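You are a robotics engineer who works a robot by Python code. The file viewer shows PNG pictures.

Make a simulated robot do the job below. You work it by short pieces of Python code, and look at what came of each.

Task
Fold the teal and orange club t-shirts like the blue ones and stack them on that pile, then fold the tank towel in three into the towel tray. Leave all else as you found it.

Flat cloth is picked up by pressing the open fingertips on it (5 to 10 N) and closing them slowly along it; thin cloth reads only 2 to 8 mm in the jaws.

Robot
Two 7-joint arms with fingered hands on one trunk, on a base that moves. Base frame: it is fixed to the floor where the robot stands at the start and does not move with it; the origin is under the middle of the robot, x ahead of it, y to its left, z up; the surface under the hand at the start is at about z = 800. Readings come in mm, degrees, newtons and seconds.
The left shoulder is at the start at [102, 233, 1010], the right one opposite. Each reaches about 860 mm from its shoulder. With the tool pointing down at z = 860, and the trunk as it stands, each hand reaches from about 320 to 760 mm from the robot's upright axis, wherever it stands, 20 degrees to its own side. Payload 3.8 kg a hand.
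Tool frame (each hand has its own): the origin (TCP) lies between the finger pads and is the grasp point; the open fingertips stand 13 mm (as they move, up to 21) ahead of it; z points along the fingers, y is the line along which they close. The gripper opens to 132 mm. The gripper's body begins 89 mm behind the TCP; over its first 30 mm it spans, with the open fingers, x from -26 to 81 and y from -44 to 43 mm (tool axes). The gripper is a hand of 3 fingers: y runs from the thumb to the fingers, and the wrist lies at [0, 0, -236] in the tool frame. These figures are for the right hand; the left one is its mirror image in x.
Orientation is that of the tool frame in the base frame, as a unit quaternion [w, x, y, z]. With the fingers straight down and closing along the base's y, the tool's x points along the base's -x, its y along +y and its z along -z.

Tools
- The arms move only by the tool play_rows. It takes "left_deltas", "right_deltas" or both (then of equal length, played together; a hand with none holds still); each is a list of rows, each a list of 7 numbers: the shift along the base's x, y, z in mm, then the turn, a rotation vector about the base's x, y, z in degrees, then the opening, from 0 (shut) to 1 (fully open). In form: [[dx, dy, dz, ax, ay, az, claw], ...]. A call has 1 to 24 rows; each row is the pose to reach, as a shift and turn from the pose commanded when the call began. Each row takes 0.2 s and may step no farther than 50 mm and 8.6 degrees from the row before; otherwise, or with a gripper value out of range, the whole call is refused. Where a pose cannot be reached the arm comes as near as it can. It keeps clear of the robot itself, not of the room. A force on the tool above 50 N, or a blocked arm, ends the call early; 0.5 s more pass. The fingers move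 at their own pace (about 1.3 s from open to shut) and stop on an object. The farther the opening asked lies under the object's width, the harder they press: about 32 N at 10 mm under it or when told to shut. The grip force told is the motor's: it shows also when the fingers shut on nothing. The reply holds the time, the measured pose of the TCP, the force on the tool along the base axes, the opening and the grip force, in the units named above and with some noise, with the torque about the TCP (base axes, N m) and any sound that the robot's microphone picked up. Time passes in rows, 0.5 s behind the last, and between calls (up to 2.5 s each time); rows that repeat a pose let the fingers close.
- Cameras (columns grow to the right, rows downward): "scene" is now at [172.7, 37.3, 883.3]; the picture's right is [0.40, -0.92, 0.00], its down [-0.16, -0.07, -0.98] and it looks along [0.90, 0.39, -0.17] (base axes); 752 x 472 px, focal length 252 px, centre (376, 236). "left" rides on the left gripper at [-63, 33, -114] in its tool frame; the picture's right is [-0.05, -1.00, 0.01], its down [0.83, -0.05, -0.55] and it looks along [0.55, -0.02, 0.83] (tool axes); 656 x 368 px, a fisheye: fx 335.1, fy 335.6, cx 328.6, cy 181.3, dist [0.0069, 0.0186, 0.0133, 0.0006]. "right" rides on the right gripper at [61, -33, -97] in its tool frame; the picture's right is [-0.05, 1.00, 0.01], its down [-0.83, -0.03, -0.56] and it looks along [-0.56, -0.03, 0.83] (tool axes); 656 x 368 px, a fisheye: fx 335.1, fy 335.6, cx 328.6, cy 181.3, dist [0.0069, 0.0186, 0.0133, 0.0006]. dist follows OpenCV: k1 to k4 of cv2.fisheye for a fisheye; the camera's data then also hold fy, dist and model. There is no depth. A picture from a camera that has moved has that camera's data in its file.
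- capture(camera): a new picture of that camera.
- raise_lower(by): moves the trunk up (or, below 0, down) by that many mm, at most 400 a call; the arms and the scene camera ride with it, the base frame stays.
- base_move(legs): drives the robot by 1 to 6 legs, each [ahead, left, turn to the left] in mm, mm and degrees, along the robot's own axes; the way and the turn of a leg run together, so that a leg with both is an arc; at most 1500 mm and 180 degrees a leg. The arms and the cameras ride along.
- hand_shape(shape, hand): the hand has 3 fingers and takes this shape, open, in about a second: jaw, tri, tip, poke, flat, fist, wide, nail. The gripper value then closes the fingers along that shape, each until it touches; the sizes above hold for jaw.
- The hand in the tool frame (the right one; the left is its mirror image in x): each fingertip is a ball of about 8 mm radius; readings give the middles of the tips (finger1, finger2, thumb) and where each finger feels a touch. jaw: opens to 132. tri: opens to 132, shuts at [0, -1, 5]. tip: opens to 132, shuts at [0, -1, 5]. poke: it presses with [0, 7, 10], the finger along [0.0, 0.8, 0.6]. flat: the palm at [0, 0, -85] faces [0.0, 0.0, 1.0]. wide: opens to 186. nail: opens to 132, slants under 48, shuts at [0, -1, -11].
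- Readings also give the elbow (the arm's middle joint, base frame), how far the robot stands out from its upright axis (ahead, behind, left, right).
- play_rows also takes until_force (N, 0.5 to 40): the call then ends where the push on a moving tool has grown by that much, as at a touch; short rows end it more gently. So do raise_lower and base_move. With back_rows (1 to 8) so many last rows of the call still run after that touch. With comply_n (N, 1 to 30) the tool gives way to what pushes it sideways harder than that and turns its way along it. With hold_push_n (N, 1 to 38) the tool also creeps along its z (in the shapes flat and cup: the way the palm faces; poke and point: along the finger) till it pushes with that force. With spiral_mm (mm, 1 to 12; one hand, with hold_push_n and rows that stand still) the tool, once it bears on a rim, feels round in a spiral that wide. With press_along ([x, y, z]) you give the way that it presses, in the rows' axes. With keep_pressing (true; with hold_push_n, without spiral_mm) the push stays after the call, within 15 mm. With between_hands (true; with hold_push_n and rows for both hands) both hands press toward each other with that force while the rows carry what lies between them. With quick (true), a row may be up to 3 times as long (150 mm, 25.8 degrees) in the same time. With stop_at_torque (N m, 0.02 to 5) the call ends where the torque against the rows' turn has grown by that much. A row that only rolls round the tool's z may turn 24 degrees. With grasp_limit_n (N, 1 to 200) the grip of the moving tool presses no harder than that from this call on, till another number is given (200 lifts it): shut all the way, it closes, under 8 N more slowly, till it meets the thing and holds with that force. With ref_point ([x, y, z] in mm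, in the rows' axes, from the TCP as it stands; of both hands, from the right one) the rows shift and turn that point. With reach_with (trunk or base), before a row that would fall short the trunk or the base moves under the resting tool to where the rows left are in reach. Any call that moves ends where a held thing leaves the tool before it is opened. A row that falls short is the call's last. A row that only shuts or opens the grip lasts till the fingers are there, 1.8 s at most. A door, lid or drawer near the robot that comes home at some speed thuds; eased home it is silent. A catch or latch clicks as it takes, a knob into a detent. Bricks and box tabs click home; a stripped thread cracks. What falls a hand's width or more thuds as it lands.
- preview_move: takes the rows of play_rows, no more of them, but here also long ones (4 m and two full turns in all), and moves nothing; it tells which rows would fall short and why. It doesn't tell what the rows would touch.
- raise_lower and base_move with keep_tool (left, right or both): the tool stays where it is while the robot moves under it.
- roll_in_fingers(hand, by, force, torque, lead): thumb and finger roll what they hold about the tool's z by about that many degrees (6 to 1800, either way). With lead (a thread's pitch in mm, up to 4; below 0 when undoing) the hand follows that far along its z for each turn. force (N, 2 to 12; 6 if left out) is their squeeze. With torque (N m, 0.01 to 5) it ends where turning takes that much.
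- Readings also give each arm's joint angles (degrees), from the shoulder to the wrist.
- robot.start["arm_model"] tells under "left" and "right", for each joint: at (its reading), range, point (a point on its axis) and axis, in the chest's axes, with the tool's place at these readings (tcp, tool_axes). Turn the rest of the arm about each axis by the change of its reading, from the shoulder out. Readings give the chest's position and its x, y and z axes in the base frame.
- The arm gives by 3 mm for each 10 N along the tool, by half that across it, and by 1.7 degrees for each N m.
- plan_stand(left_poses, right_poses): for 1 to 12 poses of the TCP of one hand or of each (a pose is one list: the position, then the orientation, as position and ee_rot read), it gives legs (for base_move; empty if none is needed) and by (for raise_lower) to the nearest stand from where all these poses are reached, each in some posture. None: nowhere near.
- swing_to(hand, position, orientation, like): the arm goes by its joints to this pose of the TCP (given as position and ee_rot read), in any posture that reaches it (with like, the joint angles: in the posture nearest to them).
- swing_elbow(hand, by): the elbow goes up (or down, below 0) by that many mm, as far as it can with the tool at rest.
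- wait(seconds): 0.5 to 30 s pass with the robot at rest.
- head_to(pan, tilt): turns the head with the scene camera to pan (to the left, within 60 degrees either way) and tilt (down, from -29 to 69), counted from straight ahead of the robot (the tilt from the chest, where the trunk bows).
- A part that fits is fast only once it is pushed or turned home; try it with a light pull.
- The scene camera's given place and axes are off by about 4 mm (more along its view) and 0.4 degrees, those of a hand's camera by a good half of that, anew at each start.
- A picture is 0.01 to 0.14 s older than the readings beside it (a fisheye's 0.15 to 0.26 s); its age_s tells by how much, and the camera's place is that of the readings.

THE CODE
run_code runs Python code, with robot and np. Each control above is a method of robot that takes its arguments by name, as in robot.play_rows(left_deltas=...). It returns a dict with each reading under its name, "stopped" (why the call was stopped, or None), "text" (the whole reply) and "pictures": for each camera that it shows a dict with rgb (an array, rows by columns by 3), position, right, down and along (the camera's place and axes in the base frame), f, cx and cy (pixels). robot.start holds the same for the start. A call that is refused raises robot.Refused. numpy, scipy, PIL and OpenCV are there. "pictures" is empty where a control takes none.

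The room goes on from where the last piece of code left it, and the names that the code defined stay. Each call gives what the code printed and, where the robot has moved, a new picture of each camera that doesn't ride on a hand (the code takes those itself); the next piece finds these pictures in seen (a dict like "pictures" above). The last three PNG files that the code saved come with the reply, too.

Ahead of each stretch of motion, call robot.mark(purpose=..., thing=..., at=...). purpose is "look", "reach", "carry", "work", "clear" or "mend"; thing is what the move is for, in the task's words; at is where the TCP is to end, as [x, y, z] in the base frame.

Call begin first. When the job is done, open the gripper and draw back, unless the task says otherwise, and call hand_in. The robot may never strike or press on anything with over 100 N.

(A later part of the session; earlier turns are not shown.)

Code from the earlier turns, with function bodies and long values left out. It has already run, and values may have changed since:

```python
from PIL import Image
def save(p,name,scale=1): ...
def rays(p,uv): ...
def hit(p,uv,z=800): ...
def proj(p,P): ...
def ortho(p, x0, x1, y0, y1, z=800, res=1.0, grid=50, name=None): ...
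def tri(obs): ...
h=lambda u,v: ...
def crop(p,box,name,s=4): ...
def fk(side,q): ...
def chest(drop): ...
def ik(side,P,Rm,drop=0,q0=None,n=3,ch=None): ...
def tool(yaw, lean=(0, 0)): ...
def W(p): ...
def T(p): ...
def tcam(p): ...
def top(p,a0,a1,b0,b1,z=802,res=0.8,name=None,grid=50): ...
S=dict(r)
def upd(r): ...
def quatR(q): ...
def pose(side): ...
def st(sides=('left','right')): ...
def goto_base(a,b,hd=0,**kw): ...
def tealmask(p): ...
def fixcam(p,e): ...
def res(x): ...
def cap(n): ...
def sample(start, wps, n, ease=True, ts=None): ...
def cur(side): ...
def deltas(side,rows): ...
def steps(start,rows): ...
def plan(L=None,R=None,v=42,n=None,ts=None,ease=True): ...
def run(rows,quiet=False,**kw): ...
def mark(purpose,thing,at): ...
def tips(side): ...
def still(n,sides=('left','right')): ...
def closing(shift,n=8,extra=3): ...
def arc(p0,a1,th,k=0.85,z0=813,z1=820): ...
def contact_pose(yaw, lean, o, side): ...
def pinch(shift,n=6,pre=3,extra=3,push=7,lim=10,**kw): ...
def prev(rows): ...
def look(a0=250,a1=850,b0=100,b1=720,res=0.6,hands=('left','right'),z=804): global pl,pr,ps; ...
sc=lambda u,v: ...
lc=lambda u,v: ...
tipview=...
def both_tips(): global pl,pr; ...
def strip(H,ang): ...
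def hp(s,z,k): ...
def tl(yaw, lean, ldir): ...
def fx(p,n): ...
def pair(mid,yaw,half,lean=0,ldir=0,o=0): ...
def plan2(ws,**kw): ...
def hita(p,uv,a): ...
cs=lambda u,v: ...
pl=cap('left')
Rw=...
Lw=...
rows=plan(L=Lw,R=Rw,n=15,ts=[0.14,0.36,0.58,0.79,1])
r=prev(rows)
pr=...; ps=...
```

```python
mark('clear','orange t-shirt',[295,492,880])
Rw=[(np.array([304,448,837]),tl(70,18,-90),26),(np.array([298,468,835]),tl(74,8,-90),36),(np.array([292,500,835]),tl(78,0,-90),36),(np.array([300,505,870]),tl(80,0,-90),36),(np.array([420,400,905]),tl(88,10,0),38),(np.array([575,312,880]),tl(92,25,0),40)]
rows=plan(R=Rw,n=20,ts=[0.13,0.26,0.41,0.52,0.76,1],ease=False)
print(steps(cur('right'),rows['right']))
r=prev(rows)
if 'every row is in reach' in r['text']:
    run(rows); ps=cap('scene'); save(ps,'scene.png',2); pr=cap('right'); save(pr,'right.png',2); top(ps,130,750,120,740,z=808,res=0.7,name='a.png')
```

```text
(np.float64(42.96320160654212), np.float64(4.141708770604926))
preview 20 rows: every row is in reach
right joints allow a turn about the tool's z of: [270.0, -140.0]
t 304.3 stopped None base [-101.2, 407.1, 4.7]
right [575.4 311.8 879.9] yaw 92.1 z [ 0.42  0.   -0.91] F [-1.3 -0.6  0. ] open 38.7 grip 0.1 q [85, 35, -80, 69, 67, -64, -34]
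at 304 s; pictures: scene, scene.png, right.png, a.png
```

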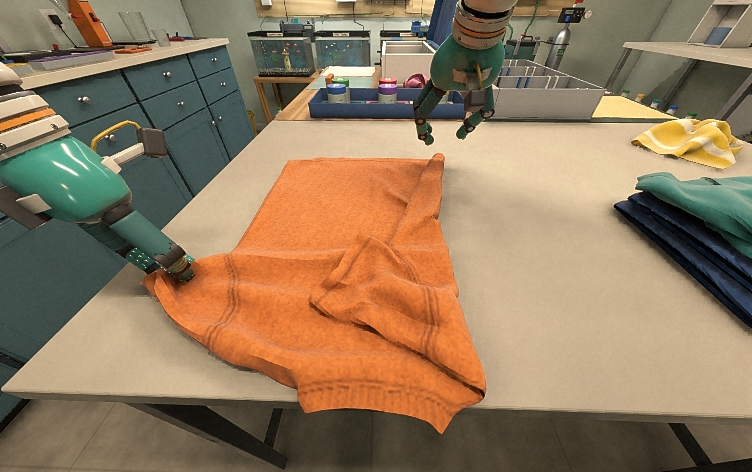

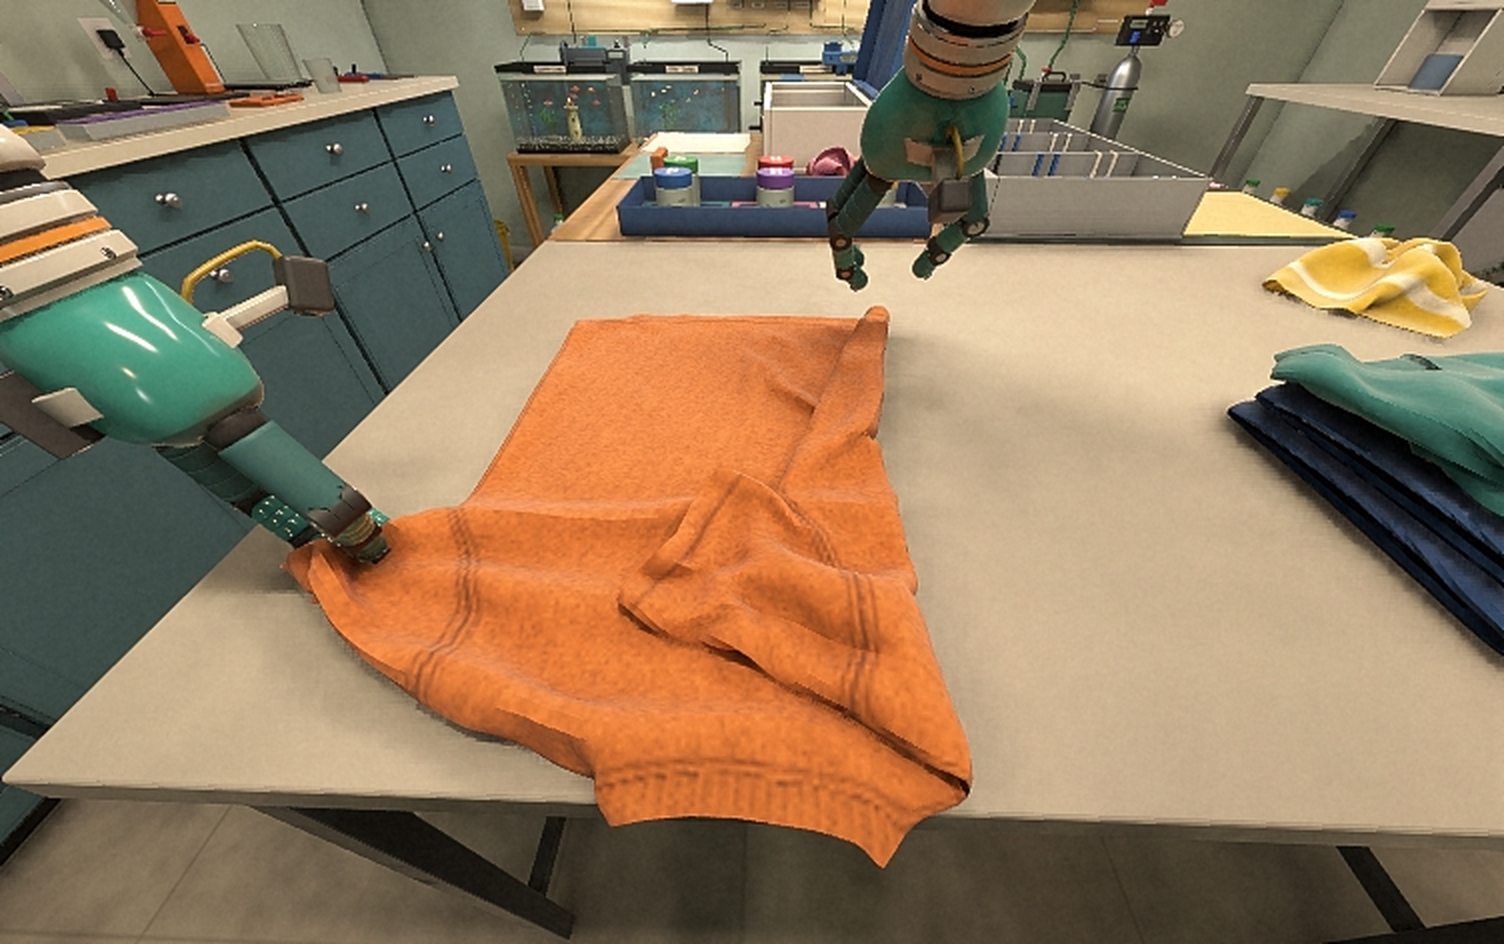

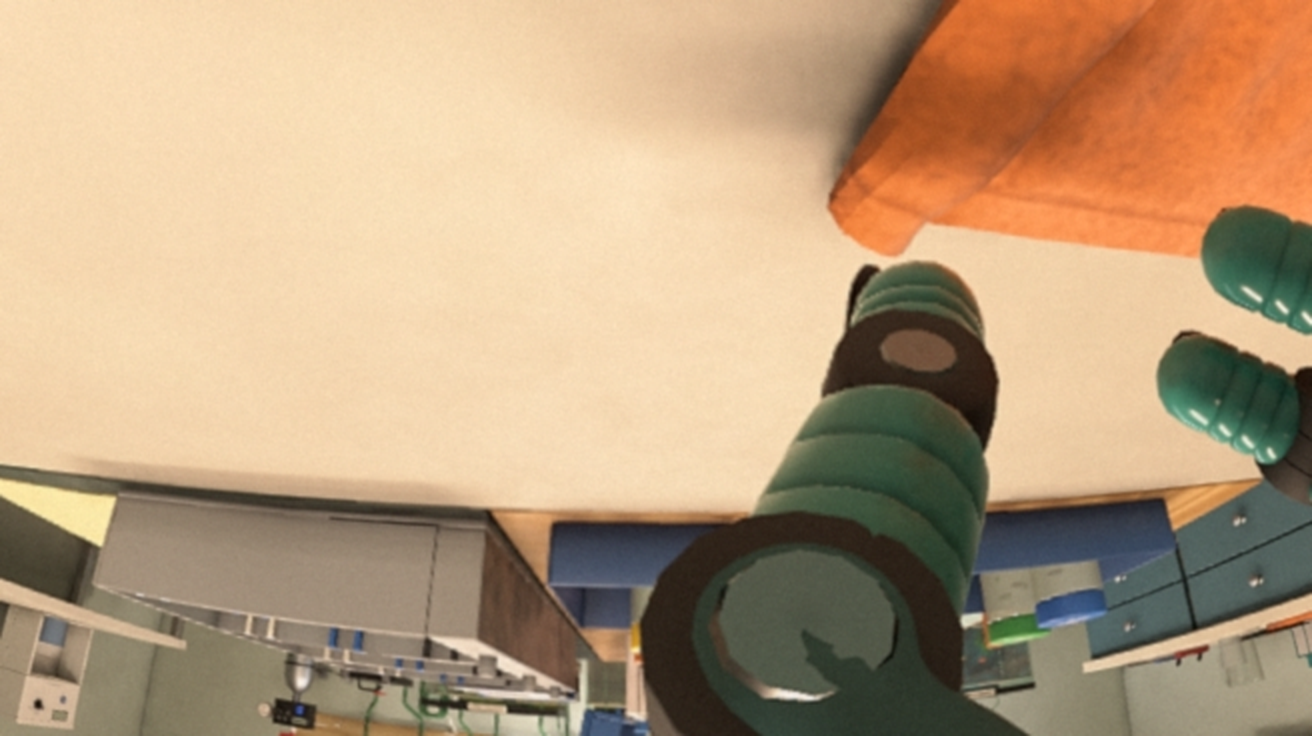

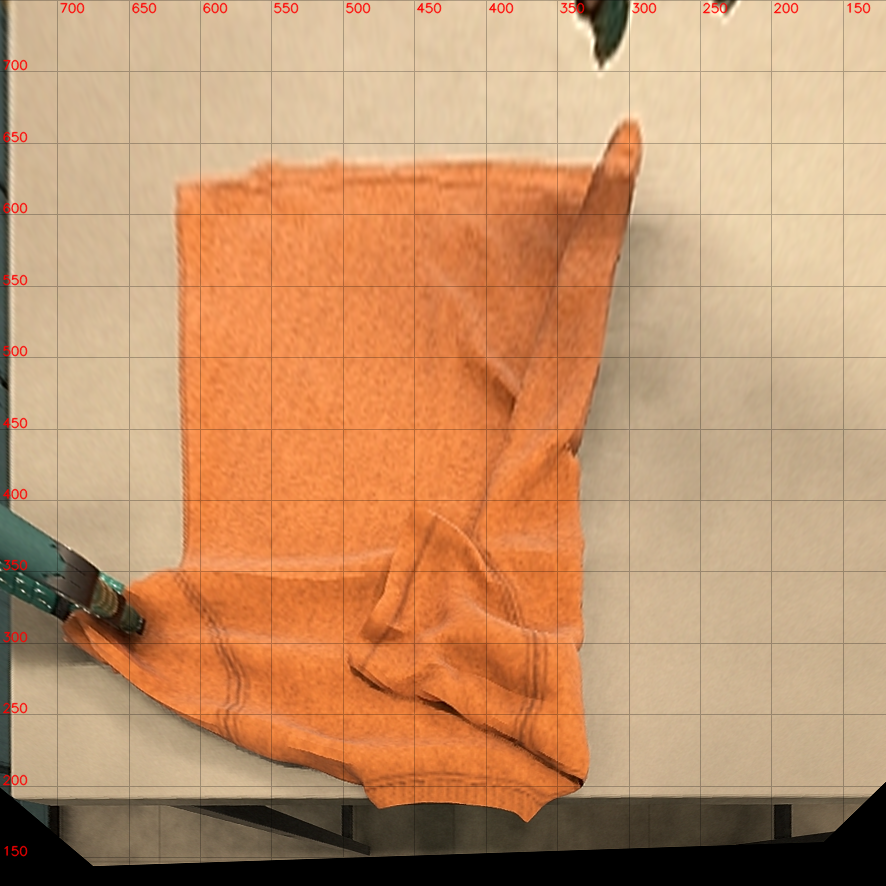

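```python
ts_,tr_=tcam(ps),tcam(pr)
print('corner',tri([(ts_,h(876,307)),(tr_,h(893,254))]),'outer',tri([(ts_,h(888,322)),(tr_,h(829,205))]))
for uv in [(1000,170),(1100,60)]: print([np.round(hit(tr_,h(*uv),z)[0]) for z in (810,820,830)])
for uv in [(858,322),(845,350),(832,380)]: print([np.round(hit(ts_,h(*uv),z)[0]) for z in (810,820,830)])
mark('work','orange t-shirt',[313,422,843])
Lw=[(np.array([305,632,852]),tl(66,8,-90),0),(np.array([307,588,892]),tl(76,2,90),0),(np.array([309,524,908]),tl(90,12,90),0),(np.array([311,465,886]),tl(104,21,90),0),(np.array([313,422,843]),tl(114,27,90),0)]
rows=plan(L=Lw,n=15,ts=[0.14,0.36,0.58,0.79,1])
print(steps(cur('left'),rows['left']))
r=prev(rows)
if 'every row is in reach' in r['text']:
    run(rows); ps=cap('scene'); save(ps,'scene.png',2); pl=cap('left'); save(pl,'left.png',2); top(ps,130,750,120,740,z=808,res=0.7,name='a.png')
```

```text
corner (array([627.3, 308.5, 821.6]), [1.6, 1.6]) outer (array([625.9, 294. , 806.8]), [1.3, 1.3])
[array([605., 332., 810.]), array([597., 325., 820.]), array([588., 318., 830.])]
[array([570., 344., 810.]), array([565., 336., 820.]), array([559., 327., 830.])]
[array([621., 327., 810.]), array([600., 330., 820.]), array([579., 334., 830.])]
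[array([562., 346., 810.]), array([543., 349., 820.]), array([525., 352., 830.])]
[array([509., 362., 810.]), array([493., 365., 820.]), array([477., 367., 830.])]
(np.float64(25.68488027200708), np.float64(6.392504835825994))
preview 15 rows: every row is in reach
left joints allow a turn about the tool's z of: [190.0, -170.0]
t 307.9 stopped None base [-101.2, 407.1, 4.7]
left [312.5 422.8 843.2] yaw 116.6 z [ 0.01  0.45 -0.89] F [-0.3  0.3  0.1] open 3.8 grip 16.1 q [110, 9, -113, 82, -74, 78, 21]
at 308 s; pictures: scene, scene.png, left.png, a.png
```

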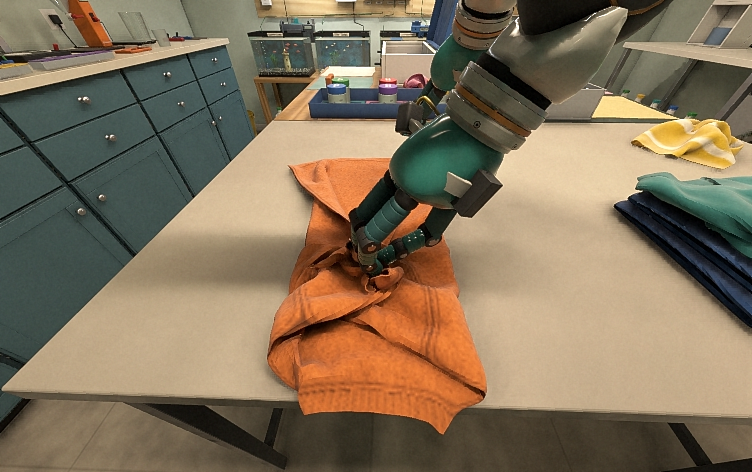

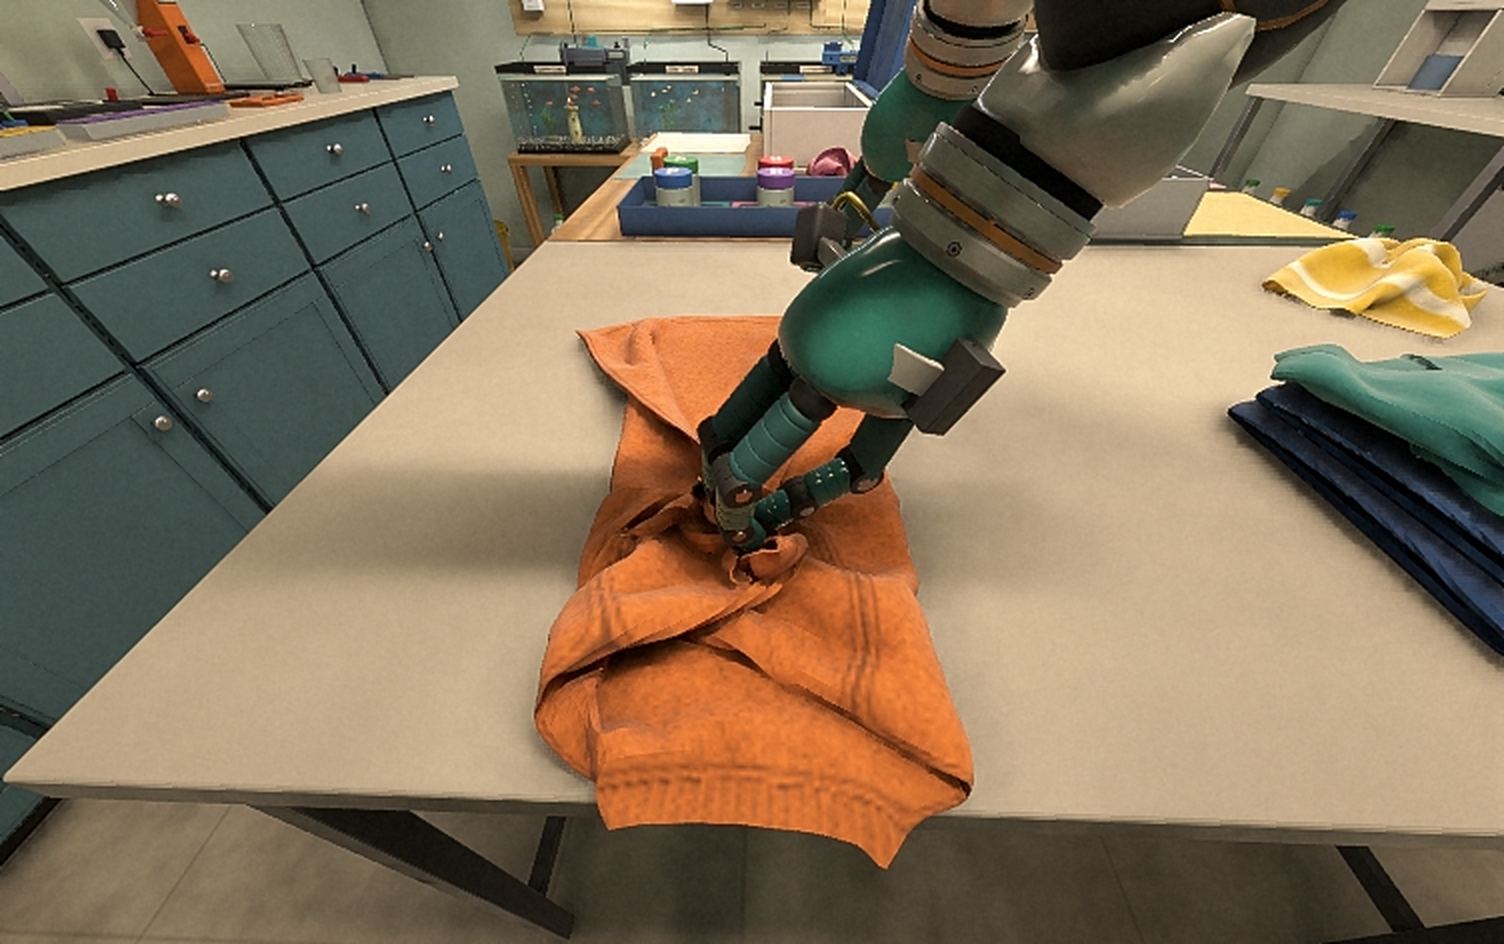

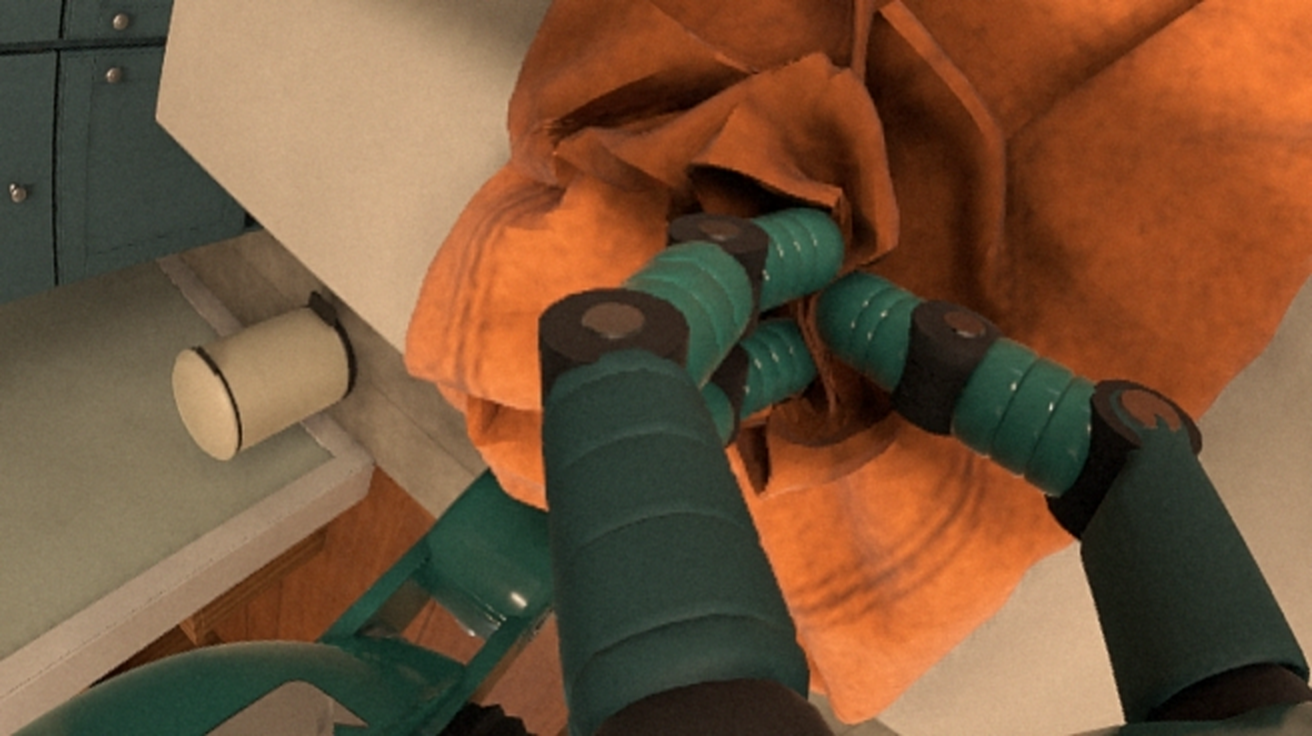

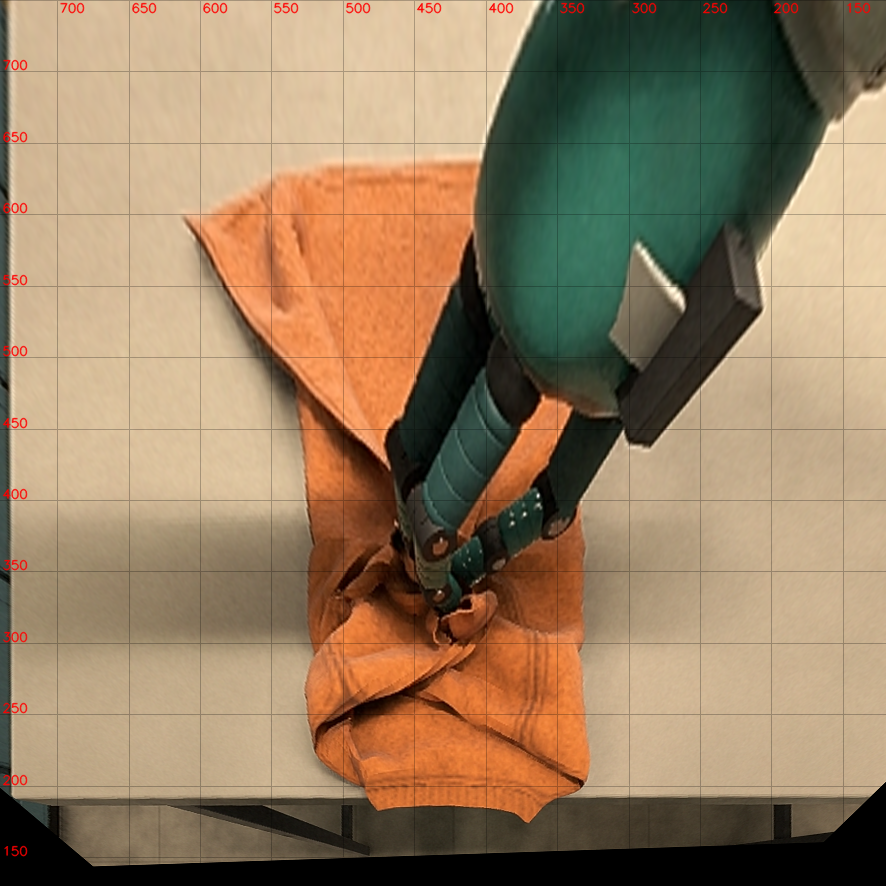

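```python
mark('clear','orange t-shirt',[312,360,885])
Lw=[(np.array([312,410,843]),tl(112,19,90),26),(np.array([309,391,842]),tl(106,8,90),36),(np.array([304,362,842]),tl(100,0,90),36),(np.array([308,362,880]),tl(98,0,90),36),(np.array([430,480,905]),tl(104,10,0),40),(np.array([560,565,875]),tl(112,25,0),42)]
rows=plan(L=Lw,n=20,ts=[0.13,0.26,0.41,0.52,0.76,1],ease=False)
print(steps(cur('left'),rows['left']))
r=prev(rows)
if 'every row is in reach' in r['text']:
    run(rows); ps=cap('scene'); save(ps,'scene.png',2); pl=cap('left'); save(pl,'left.png',2); top(ps,130,750,120,740,z=808,res=0.7,name='a.png')
```

```text
(np.float64(46.27976890352613), np.float64(4.817518200666829))
preview 20 rows: every row is in reach
left joints allow a turn about the tool's z of: [170.0, -180.0]
t 312.4 stopped None base [-101.2, 407.1, 4.7]
left [560.  565.1 874.8] yaw 110.1 z [ 0.42 -0.   -0.91] F [-0.2  0.8  0.2] open 40.3 grip 0.0 q [100, 41, -111, 77, -96, 44, -4]
at 312 s; pictures: scene, scene.png, left.png, a.png
```

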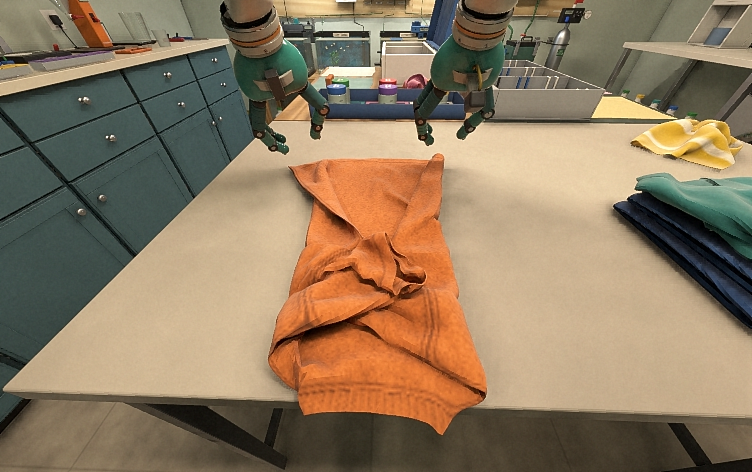

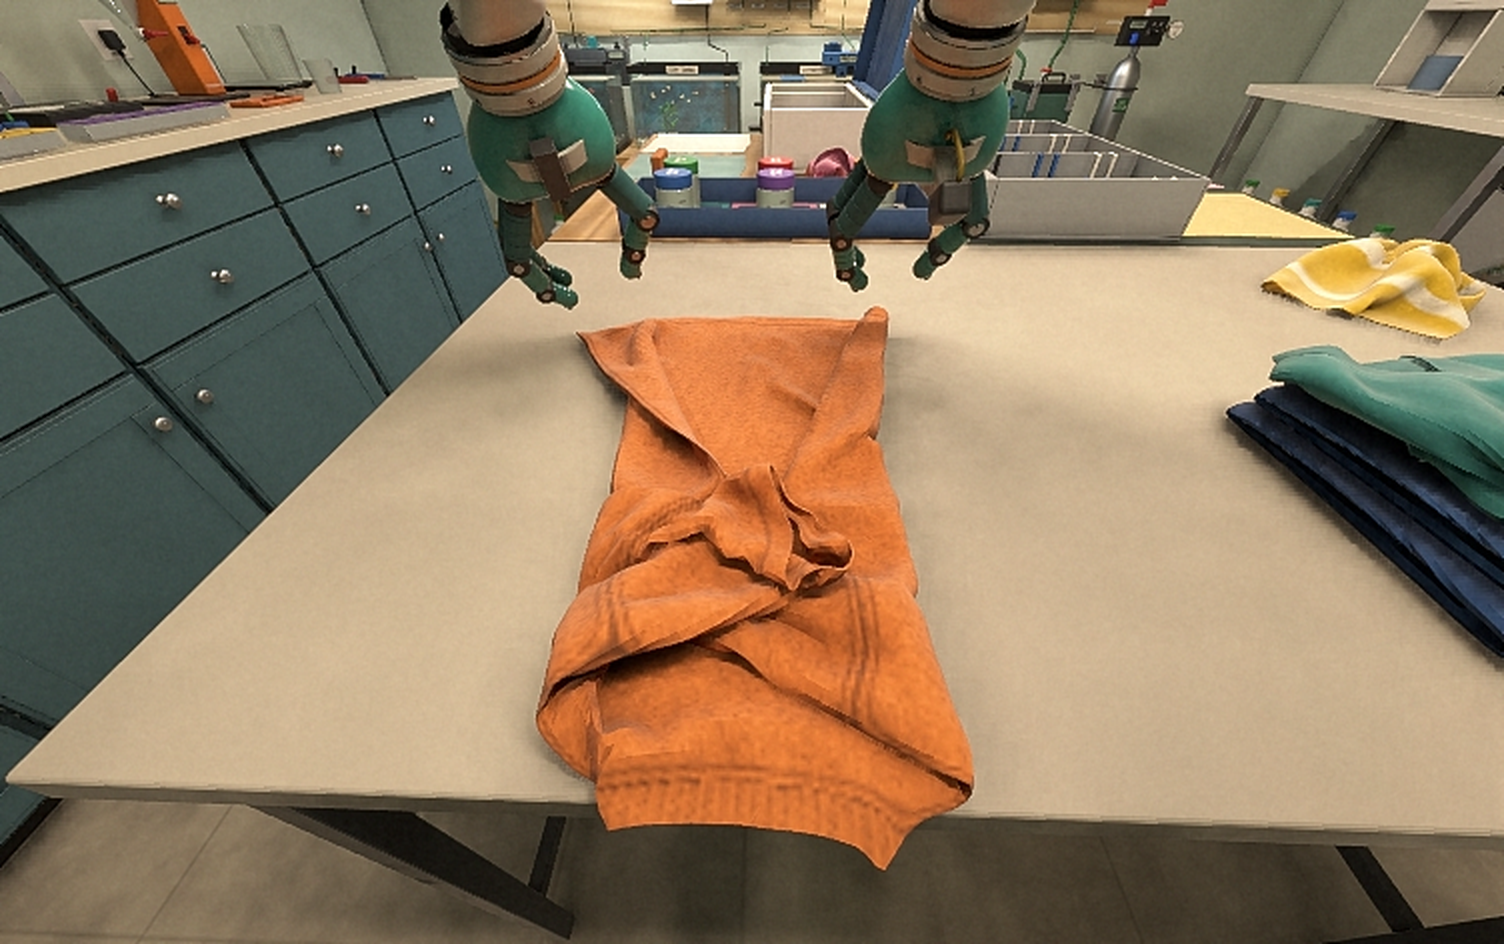

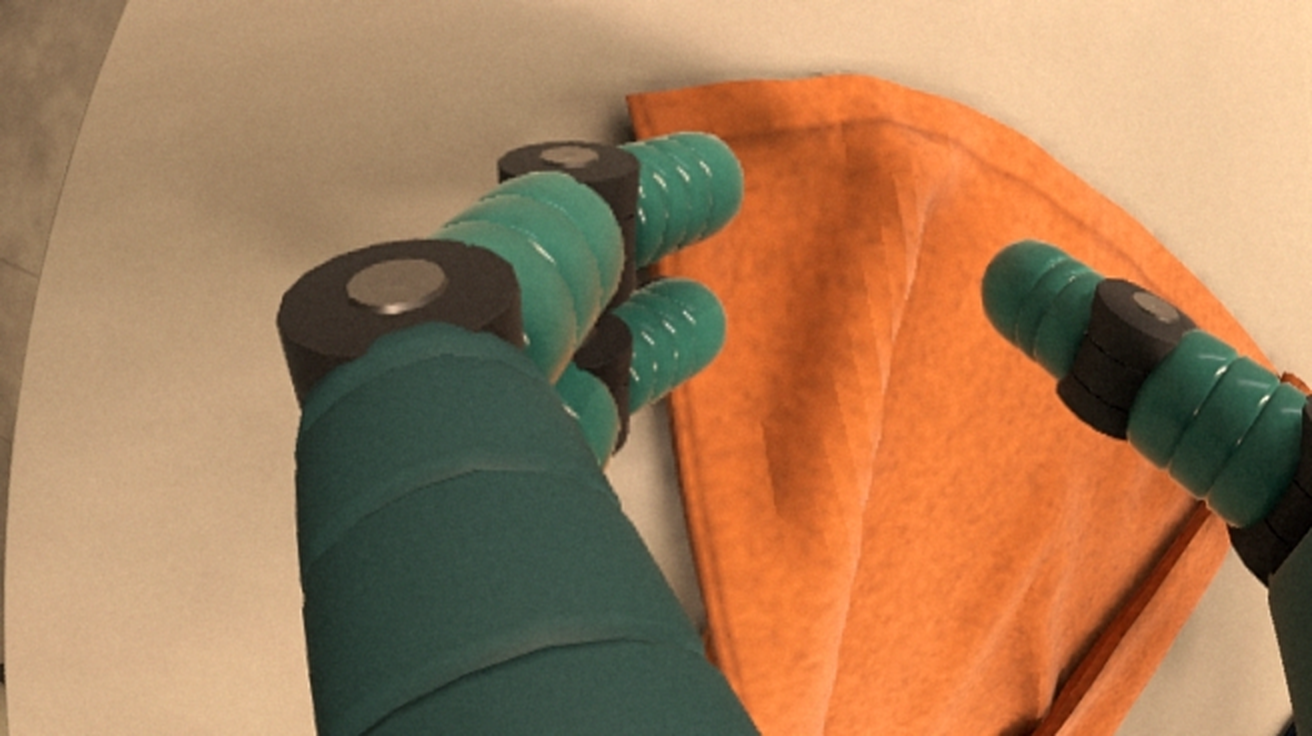

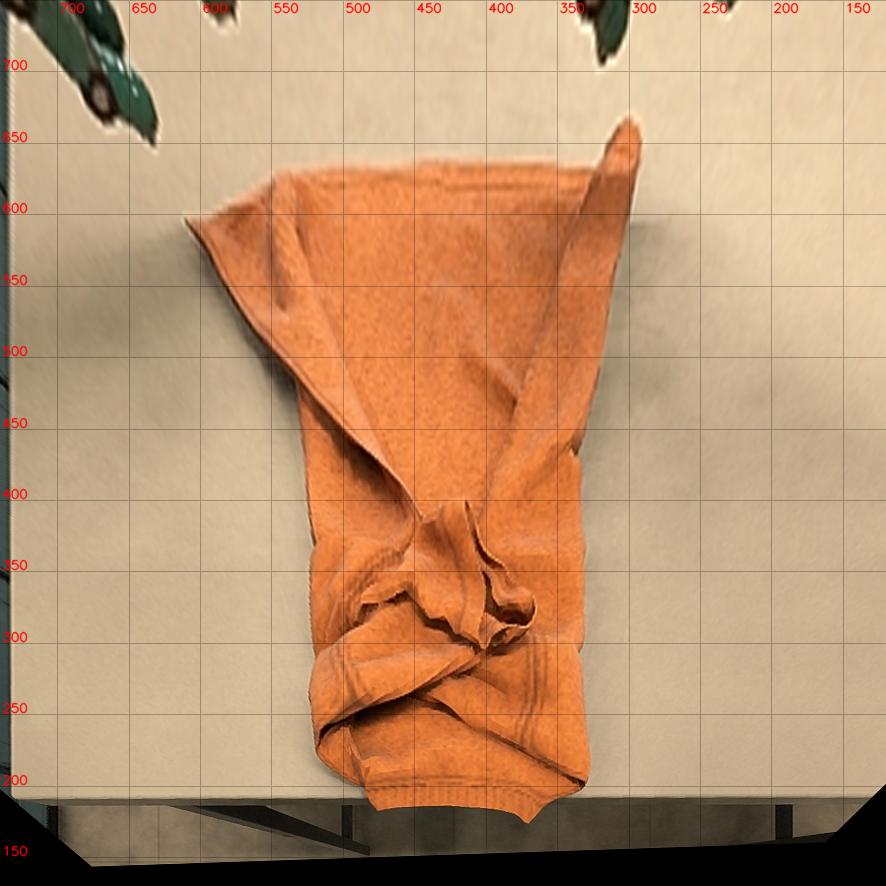

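```python
ts_,tl_=tcam(ps),tcam(pl); pr=cap('right'); tr_=tcam(pr)
print('L corner',tri([(ts_,h(578,333)),(tl_,h(627,97))]))
bx=T(np.r_[S['robot x, y, heading'][:2],0]); print(bx)
for side,P,yaw,ln in [('right',(603,312,824),108,(28,0)),('right',(603,400,830),92,(32,-8)),('right',(600,435,828),92,(35,0)),('left',(586,580,818),120,(26,0)),('left',(605,510,826),95,(30,12)),('left',(605,465,826),92,(32,0)),('left',(610,503,820),182,(30,0)),('right',(612,383,820),182,(30,0))]:
    e_,q=ik(side,np.array(P)-bx,tool(yaw,ln)); print(side,P,round(e_,1),np.round(q))
Image.fromarray(np.hstack([top(pl,520,660,500,640,z=808,res=0.2,grid=20),top(pr,520,660,260,400,z=818,res=0.2,grid=20)])).save('a.png')
```

```text
L corner (array([585.1, 604.5, 812.5]), [0.2, 0.2])
[-67.50253668 414.02325725   0.        ]
right (603, 312, 824) 0.0 [ 81.  29. -81.  57.  61. -56. -52.]
right (603, 400, 830) 0.0 [ 88.  10. -90.  42.  60. -59. -28.]
right (600, 435, 828) 0.0 [ 87.  12. -88.  47.  56. -53. -22.]
left (586, 580, 818) 0.0 [  79.   39.  -83.   66. -115.   54.   -6.]
left (605, 510, 826) 0.0 [  89.   21.  -97.   51. -115.   59.  -21.]
left (605, 465, 826) 0.0 [  86.   23.  -90.   55. -119.   52.  -22.]
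left (610, 503, 820) 0.0 [  80.   26.  -78.   55. -123.   55.   58.]
right (612, 383, 820) 0.0 [  87.   16.  -92.   44.   69.  -50. -123.]
at 312 s; pictures: a.png
```

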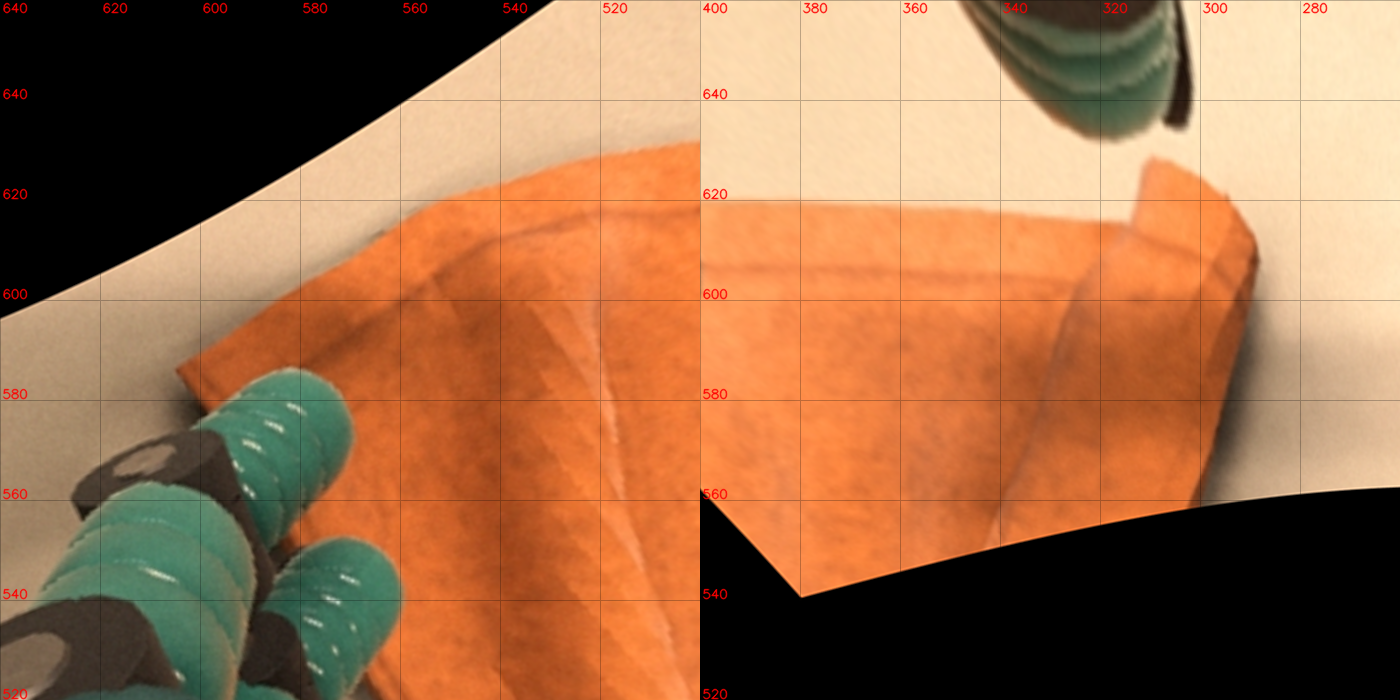

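```python
RL,hL=contact_pose(120,(22,0),33,'left'); RR,hR=contact_pose(74,(24,0),35,'right')
print(hL,hR,np.round(RL[:,2],2),np.round(RR[:,2],2))
mark('reach','orange t-shirt',[590,311,823])
rows=plan(L=[(np.array([571,575,845]),RL,34),(np.array([573,577,805.5+hL]),RL,33)],R=[(np.array([588,311,848]),RR,36),(np.array([591,311,808+hR]),RR,35)],n=6)
r=prev(rows)
if 'every row is in reach' in r['text']:
    run(rows); print(np.round(tips('left')),np.round(tips('right')))
    pl=cap('left'); pr=cap('right'); Image.fromarray(np.vstack([pl['rgb'],pr['rgb']])).resize((984,1104)).save('a.png'); ps=cap('scene'); crop(ps,(250,100,500,230),'b.png',5)
```

```text
14.248134439251796 14.513826819992786 [ 0.25  0.24 -0.94] [ 0.41 -0.   -0.91]
preview 6 rows: every row is in reach
left joints allow a turn about the tool's z of: [150.0, -190.0]
right joints allow a turn about the tool's z of: [240.0, -150.0]
t 314.2 stopped None base [-101.3, 407.1, 4.7]
left [572.7 576.2 820. ] yaw 117.9 z [ 0.25  0.24 -0.94] F [0.2 0.2 0.8] open 33.8 grip 0.0 q [94, 24, -111, 47, -86, 60, -16]
right [591.1 311.2 822.1] yaw 75.1 z [ 0.41 -0.01 -0.91] F [-1.  -0.5 -0.4] open 34.9 grip 0.1 q [80, 28, -78, 56, 64, -60, -22]
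[[573. 605. 821.]
 [553. 593. 814.]
 [585. 555. 814.]] [[590. 340. 815.]
 [610. 333. 825.]
 [586. 285. 816.]]
at 314 s; pictures: scene, a.png, b.png
```

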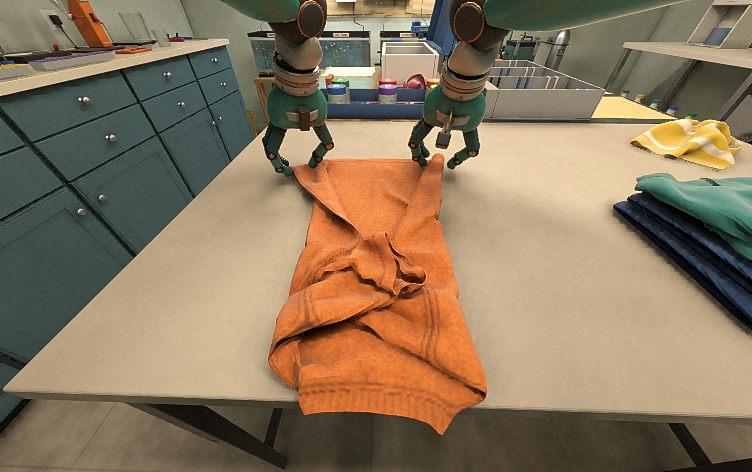

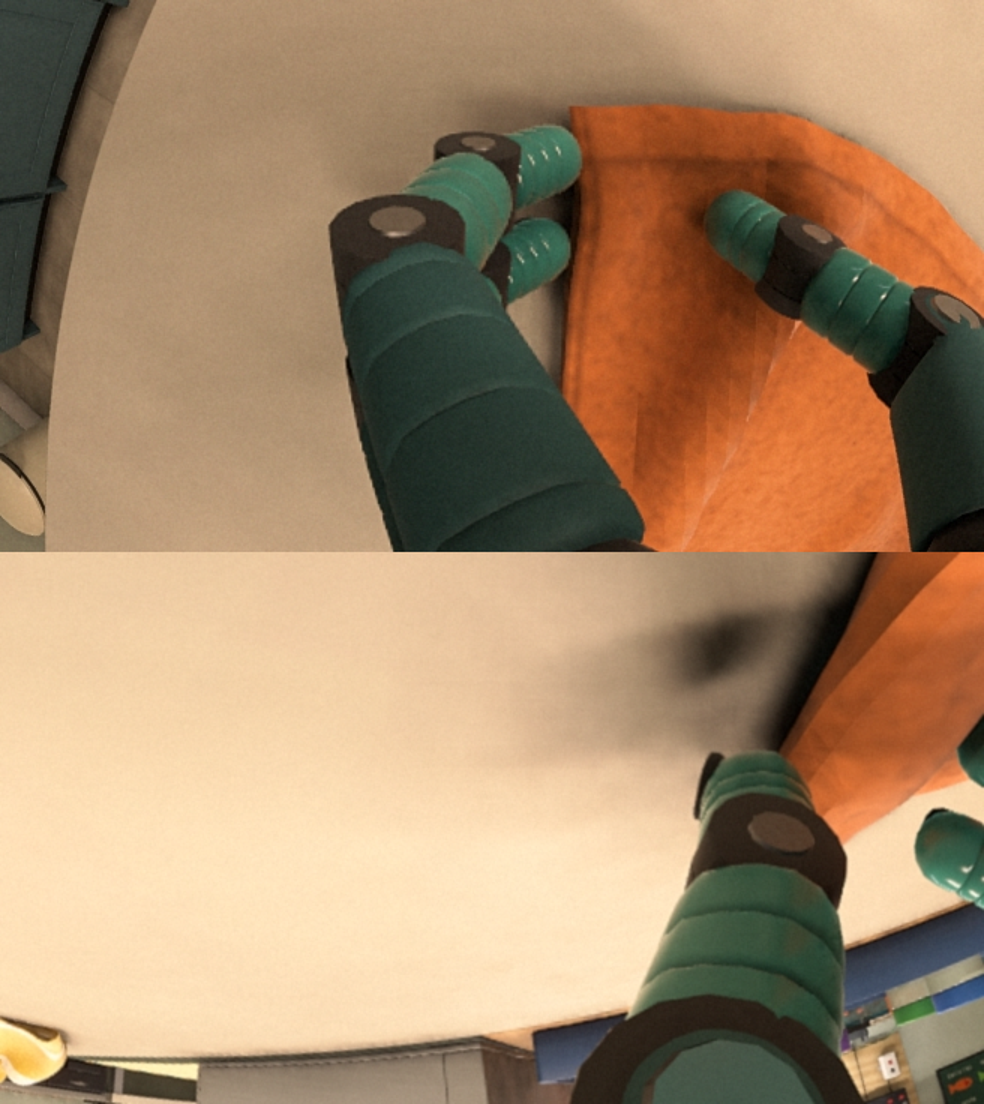

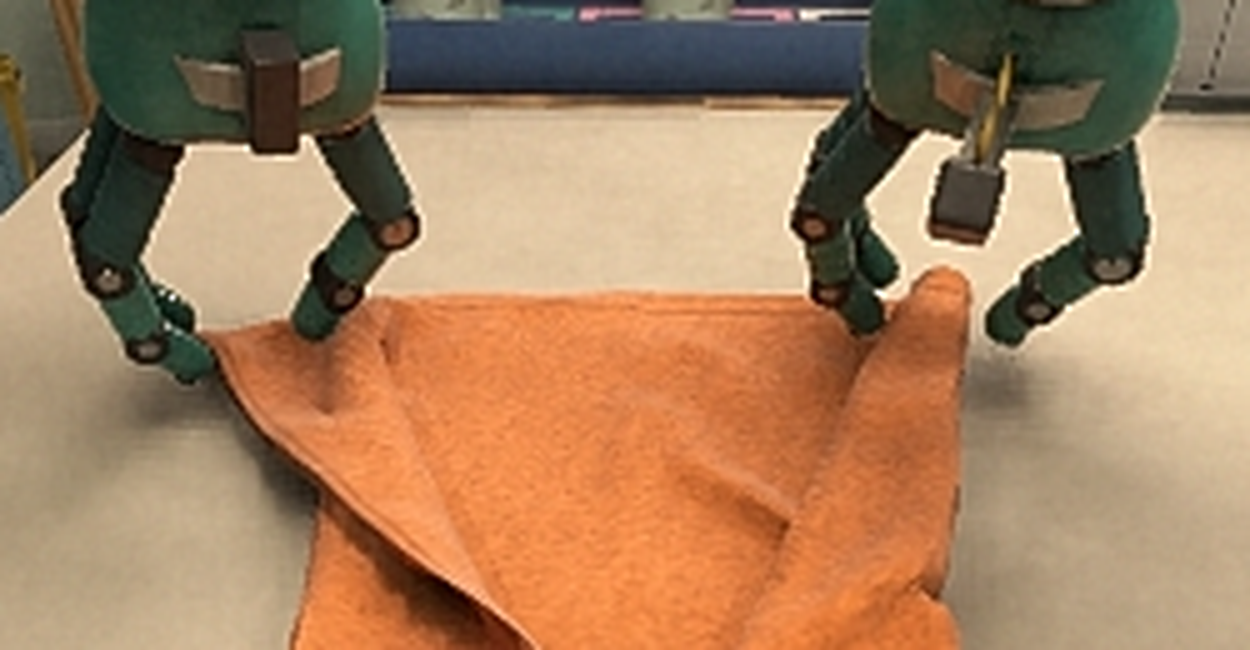

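```python
rows=closing({'left':[2,-3,0],'right':[2,5,0]},n=6,extra=2)
rows['left']=[(p+[0,0,-4],Rm,o) for p,Rm,o in rows['left']]
run(rows,grasp_limit_n=16)
pl=cap('left'); pr=cap('right'); Image.fromarray(np.vstack([pl['rgb'],pr['rgb']])).resize((984,1104)).save('a.png'); ps=cap('scene'); crop(ps,(250,100,500,230),'b.png',5)
```

```text
left joints allow a turn about the tool's z of: [150.0, -190.0]
right joints allow a turn about the tool's z of: [240.0, -150.0]
t 316.9 stopped None base [-101.2, 407.1, 4.7]
left [575.4 573.5 815.9] yaw 117.9 z [ 0.25  0.24 -0.94] F [0.1 0.3 0.5] open 1.4 grip 16.3 q [93, 22, -111, 45, -86, 60, -17]
right [592.8 316.1 822.4] yaw 75.1 z [ 0.41 -0.01 -0.91] F [-1.  -0.5 -0.1] open 5.0 grip 15.9 q [80, 27, -78, 54, 64, -60, -22]
at 317 s; pictures: scene, a.png, b.png
```

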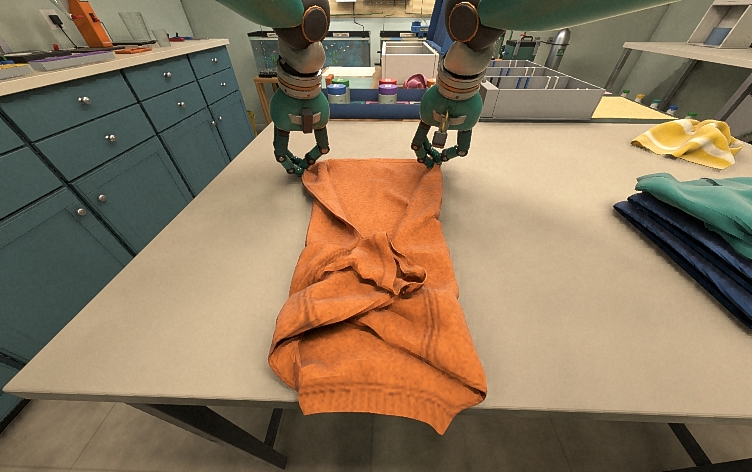

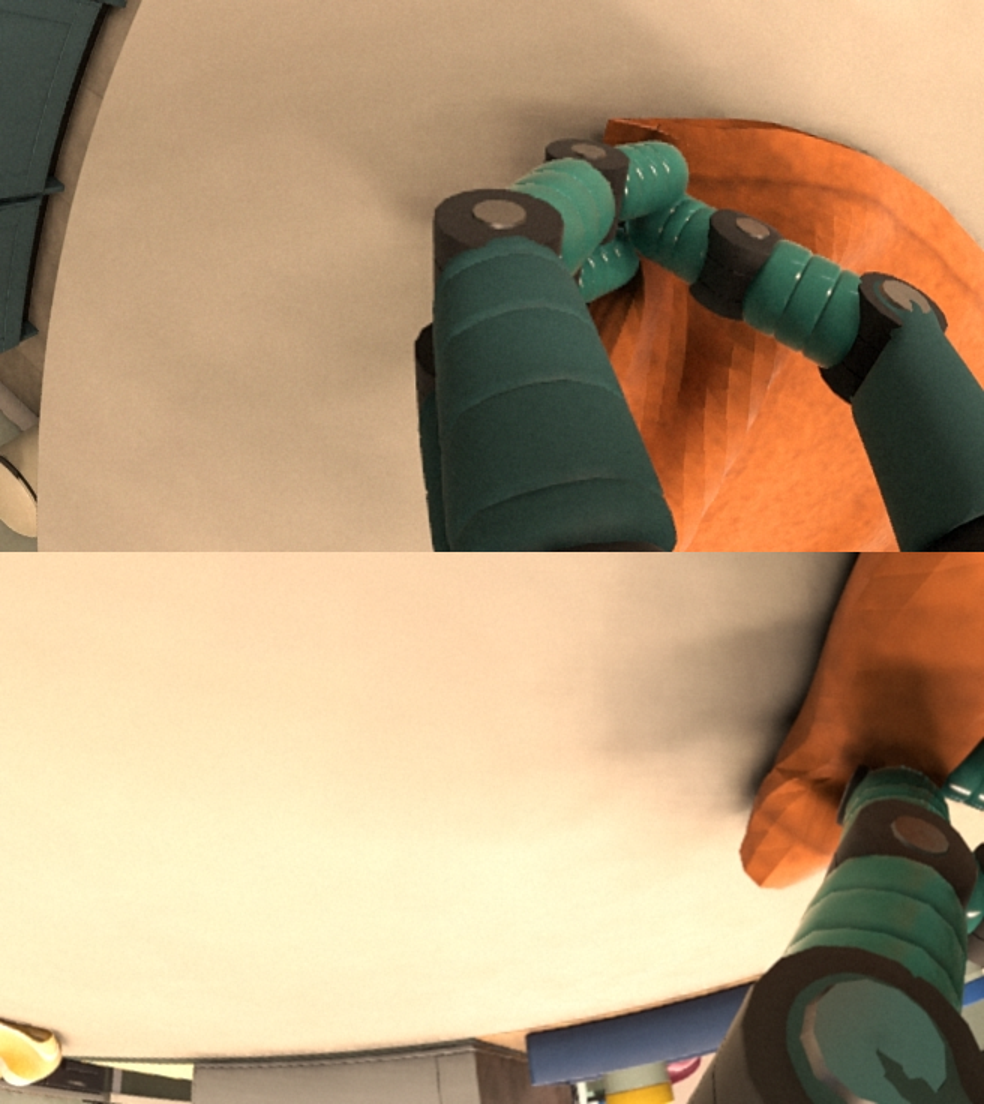

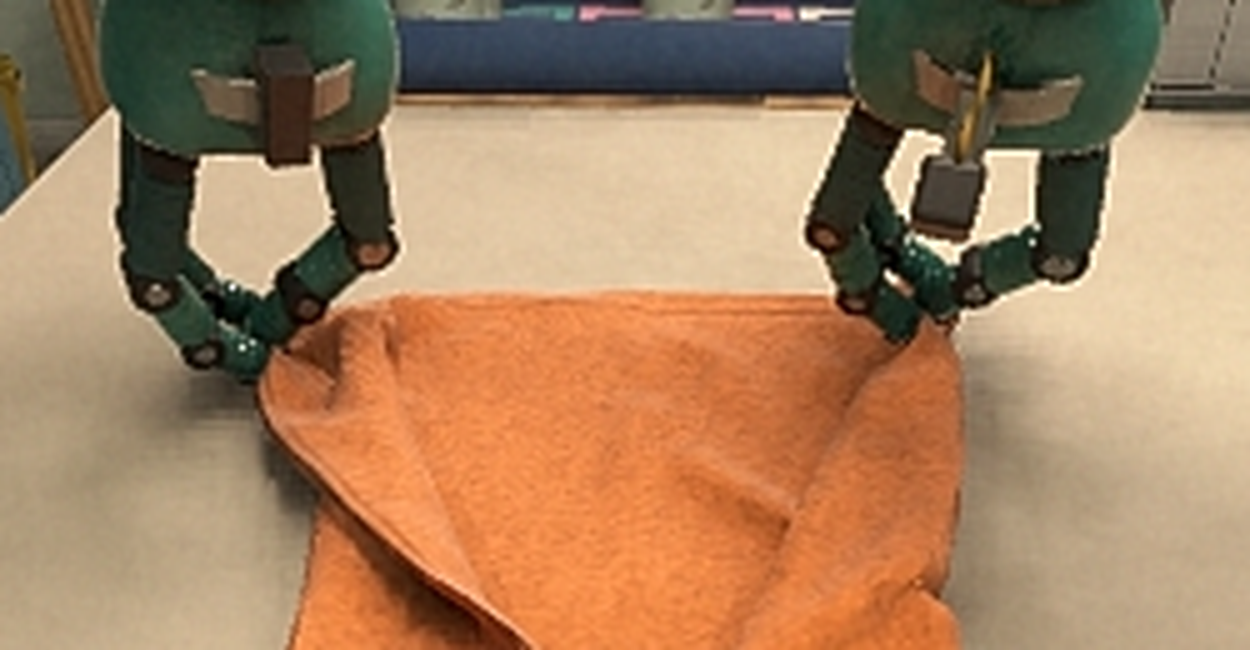

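```python
mark('work','orange t-shirt',[597,394,826])
pL,RL,_=cur('left')
rows=plan(R=[(np.array([593,326,843]),tool(77,(24,0)),0),(np.array([595,358,850]),tool(83,(26,-4)),0),(np.array([597,394,827]),tool(90,(28,-9)),0)],
          L=[(pL+[0,0,8],RL,0),(pL+[0,0,15],RL,0),(pL+[0,0,18],RL,0)],n=8,ts=[0.27,0.6,1])
r=prev(rows)
if 'every row is in reach' in r['text']:
    run(rows); pl=cap('left'); pr=cap('right'); Image.fromarray(np.vstack([pl['rgb'],pr['rgb']])).resize((984,1104)).save('a.png'); ps=cap('scene'); crop(ps,(250,100,500,260),'b.png',5); top(ps,300,700,250,650,z=808,res=0.5,name='c.png')
```

```text
preview 8 rows: every row is in reach
left joints allow a turn about the tool's z of: [150.0, -190.0]
right joints allow a turn about the tool's z of: [210.0, -140.0]
t 319.0 stopped None base [-101.2, 407.1, 4.7]
left [575.2 573.2 834. ] yaw 117.9 z [ 0.25  0.24 -0.94] F [-0.2 -0.1  0.4] open 0.0 grip 15.8 q [96, 24, -110, 48, -86, 61, -16]
right [597.4 394.4 827.2] yaw 87.8 z [ 0.47 -0.15 -0.87] F [-1.6 -0.8  0.1] open 4.0 grip 16.3 q [87, 9, -85, 37, 61, -63, -33]
at 319 s; pictures: scene, a.png, b.png, c.png
```

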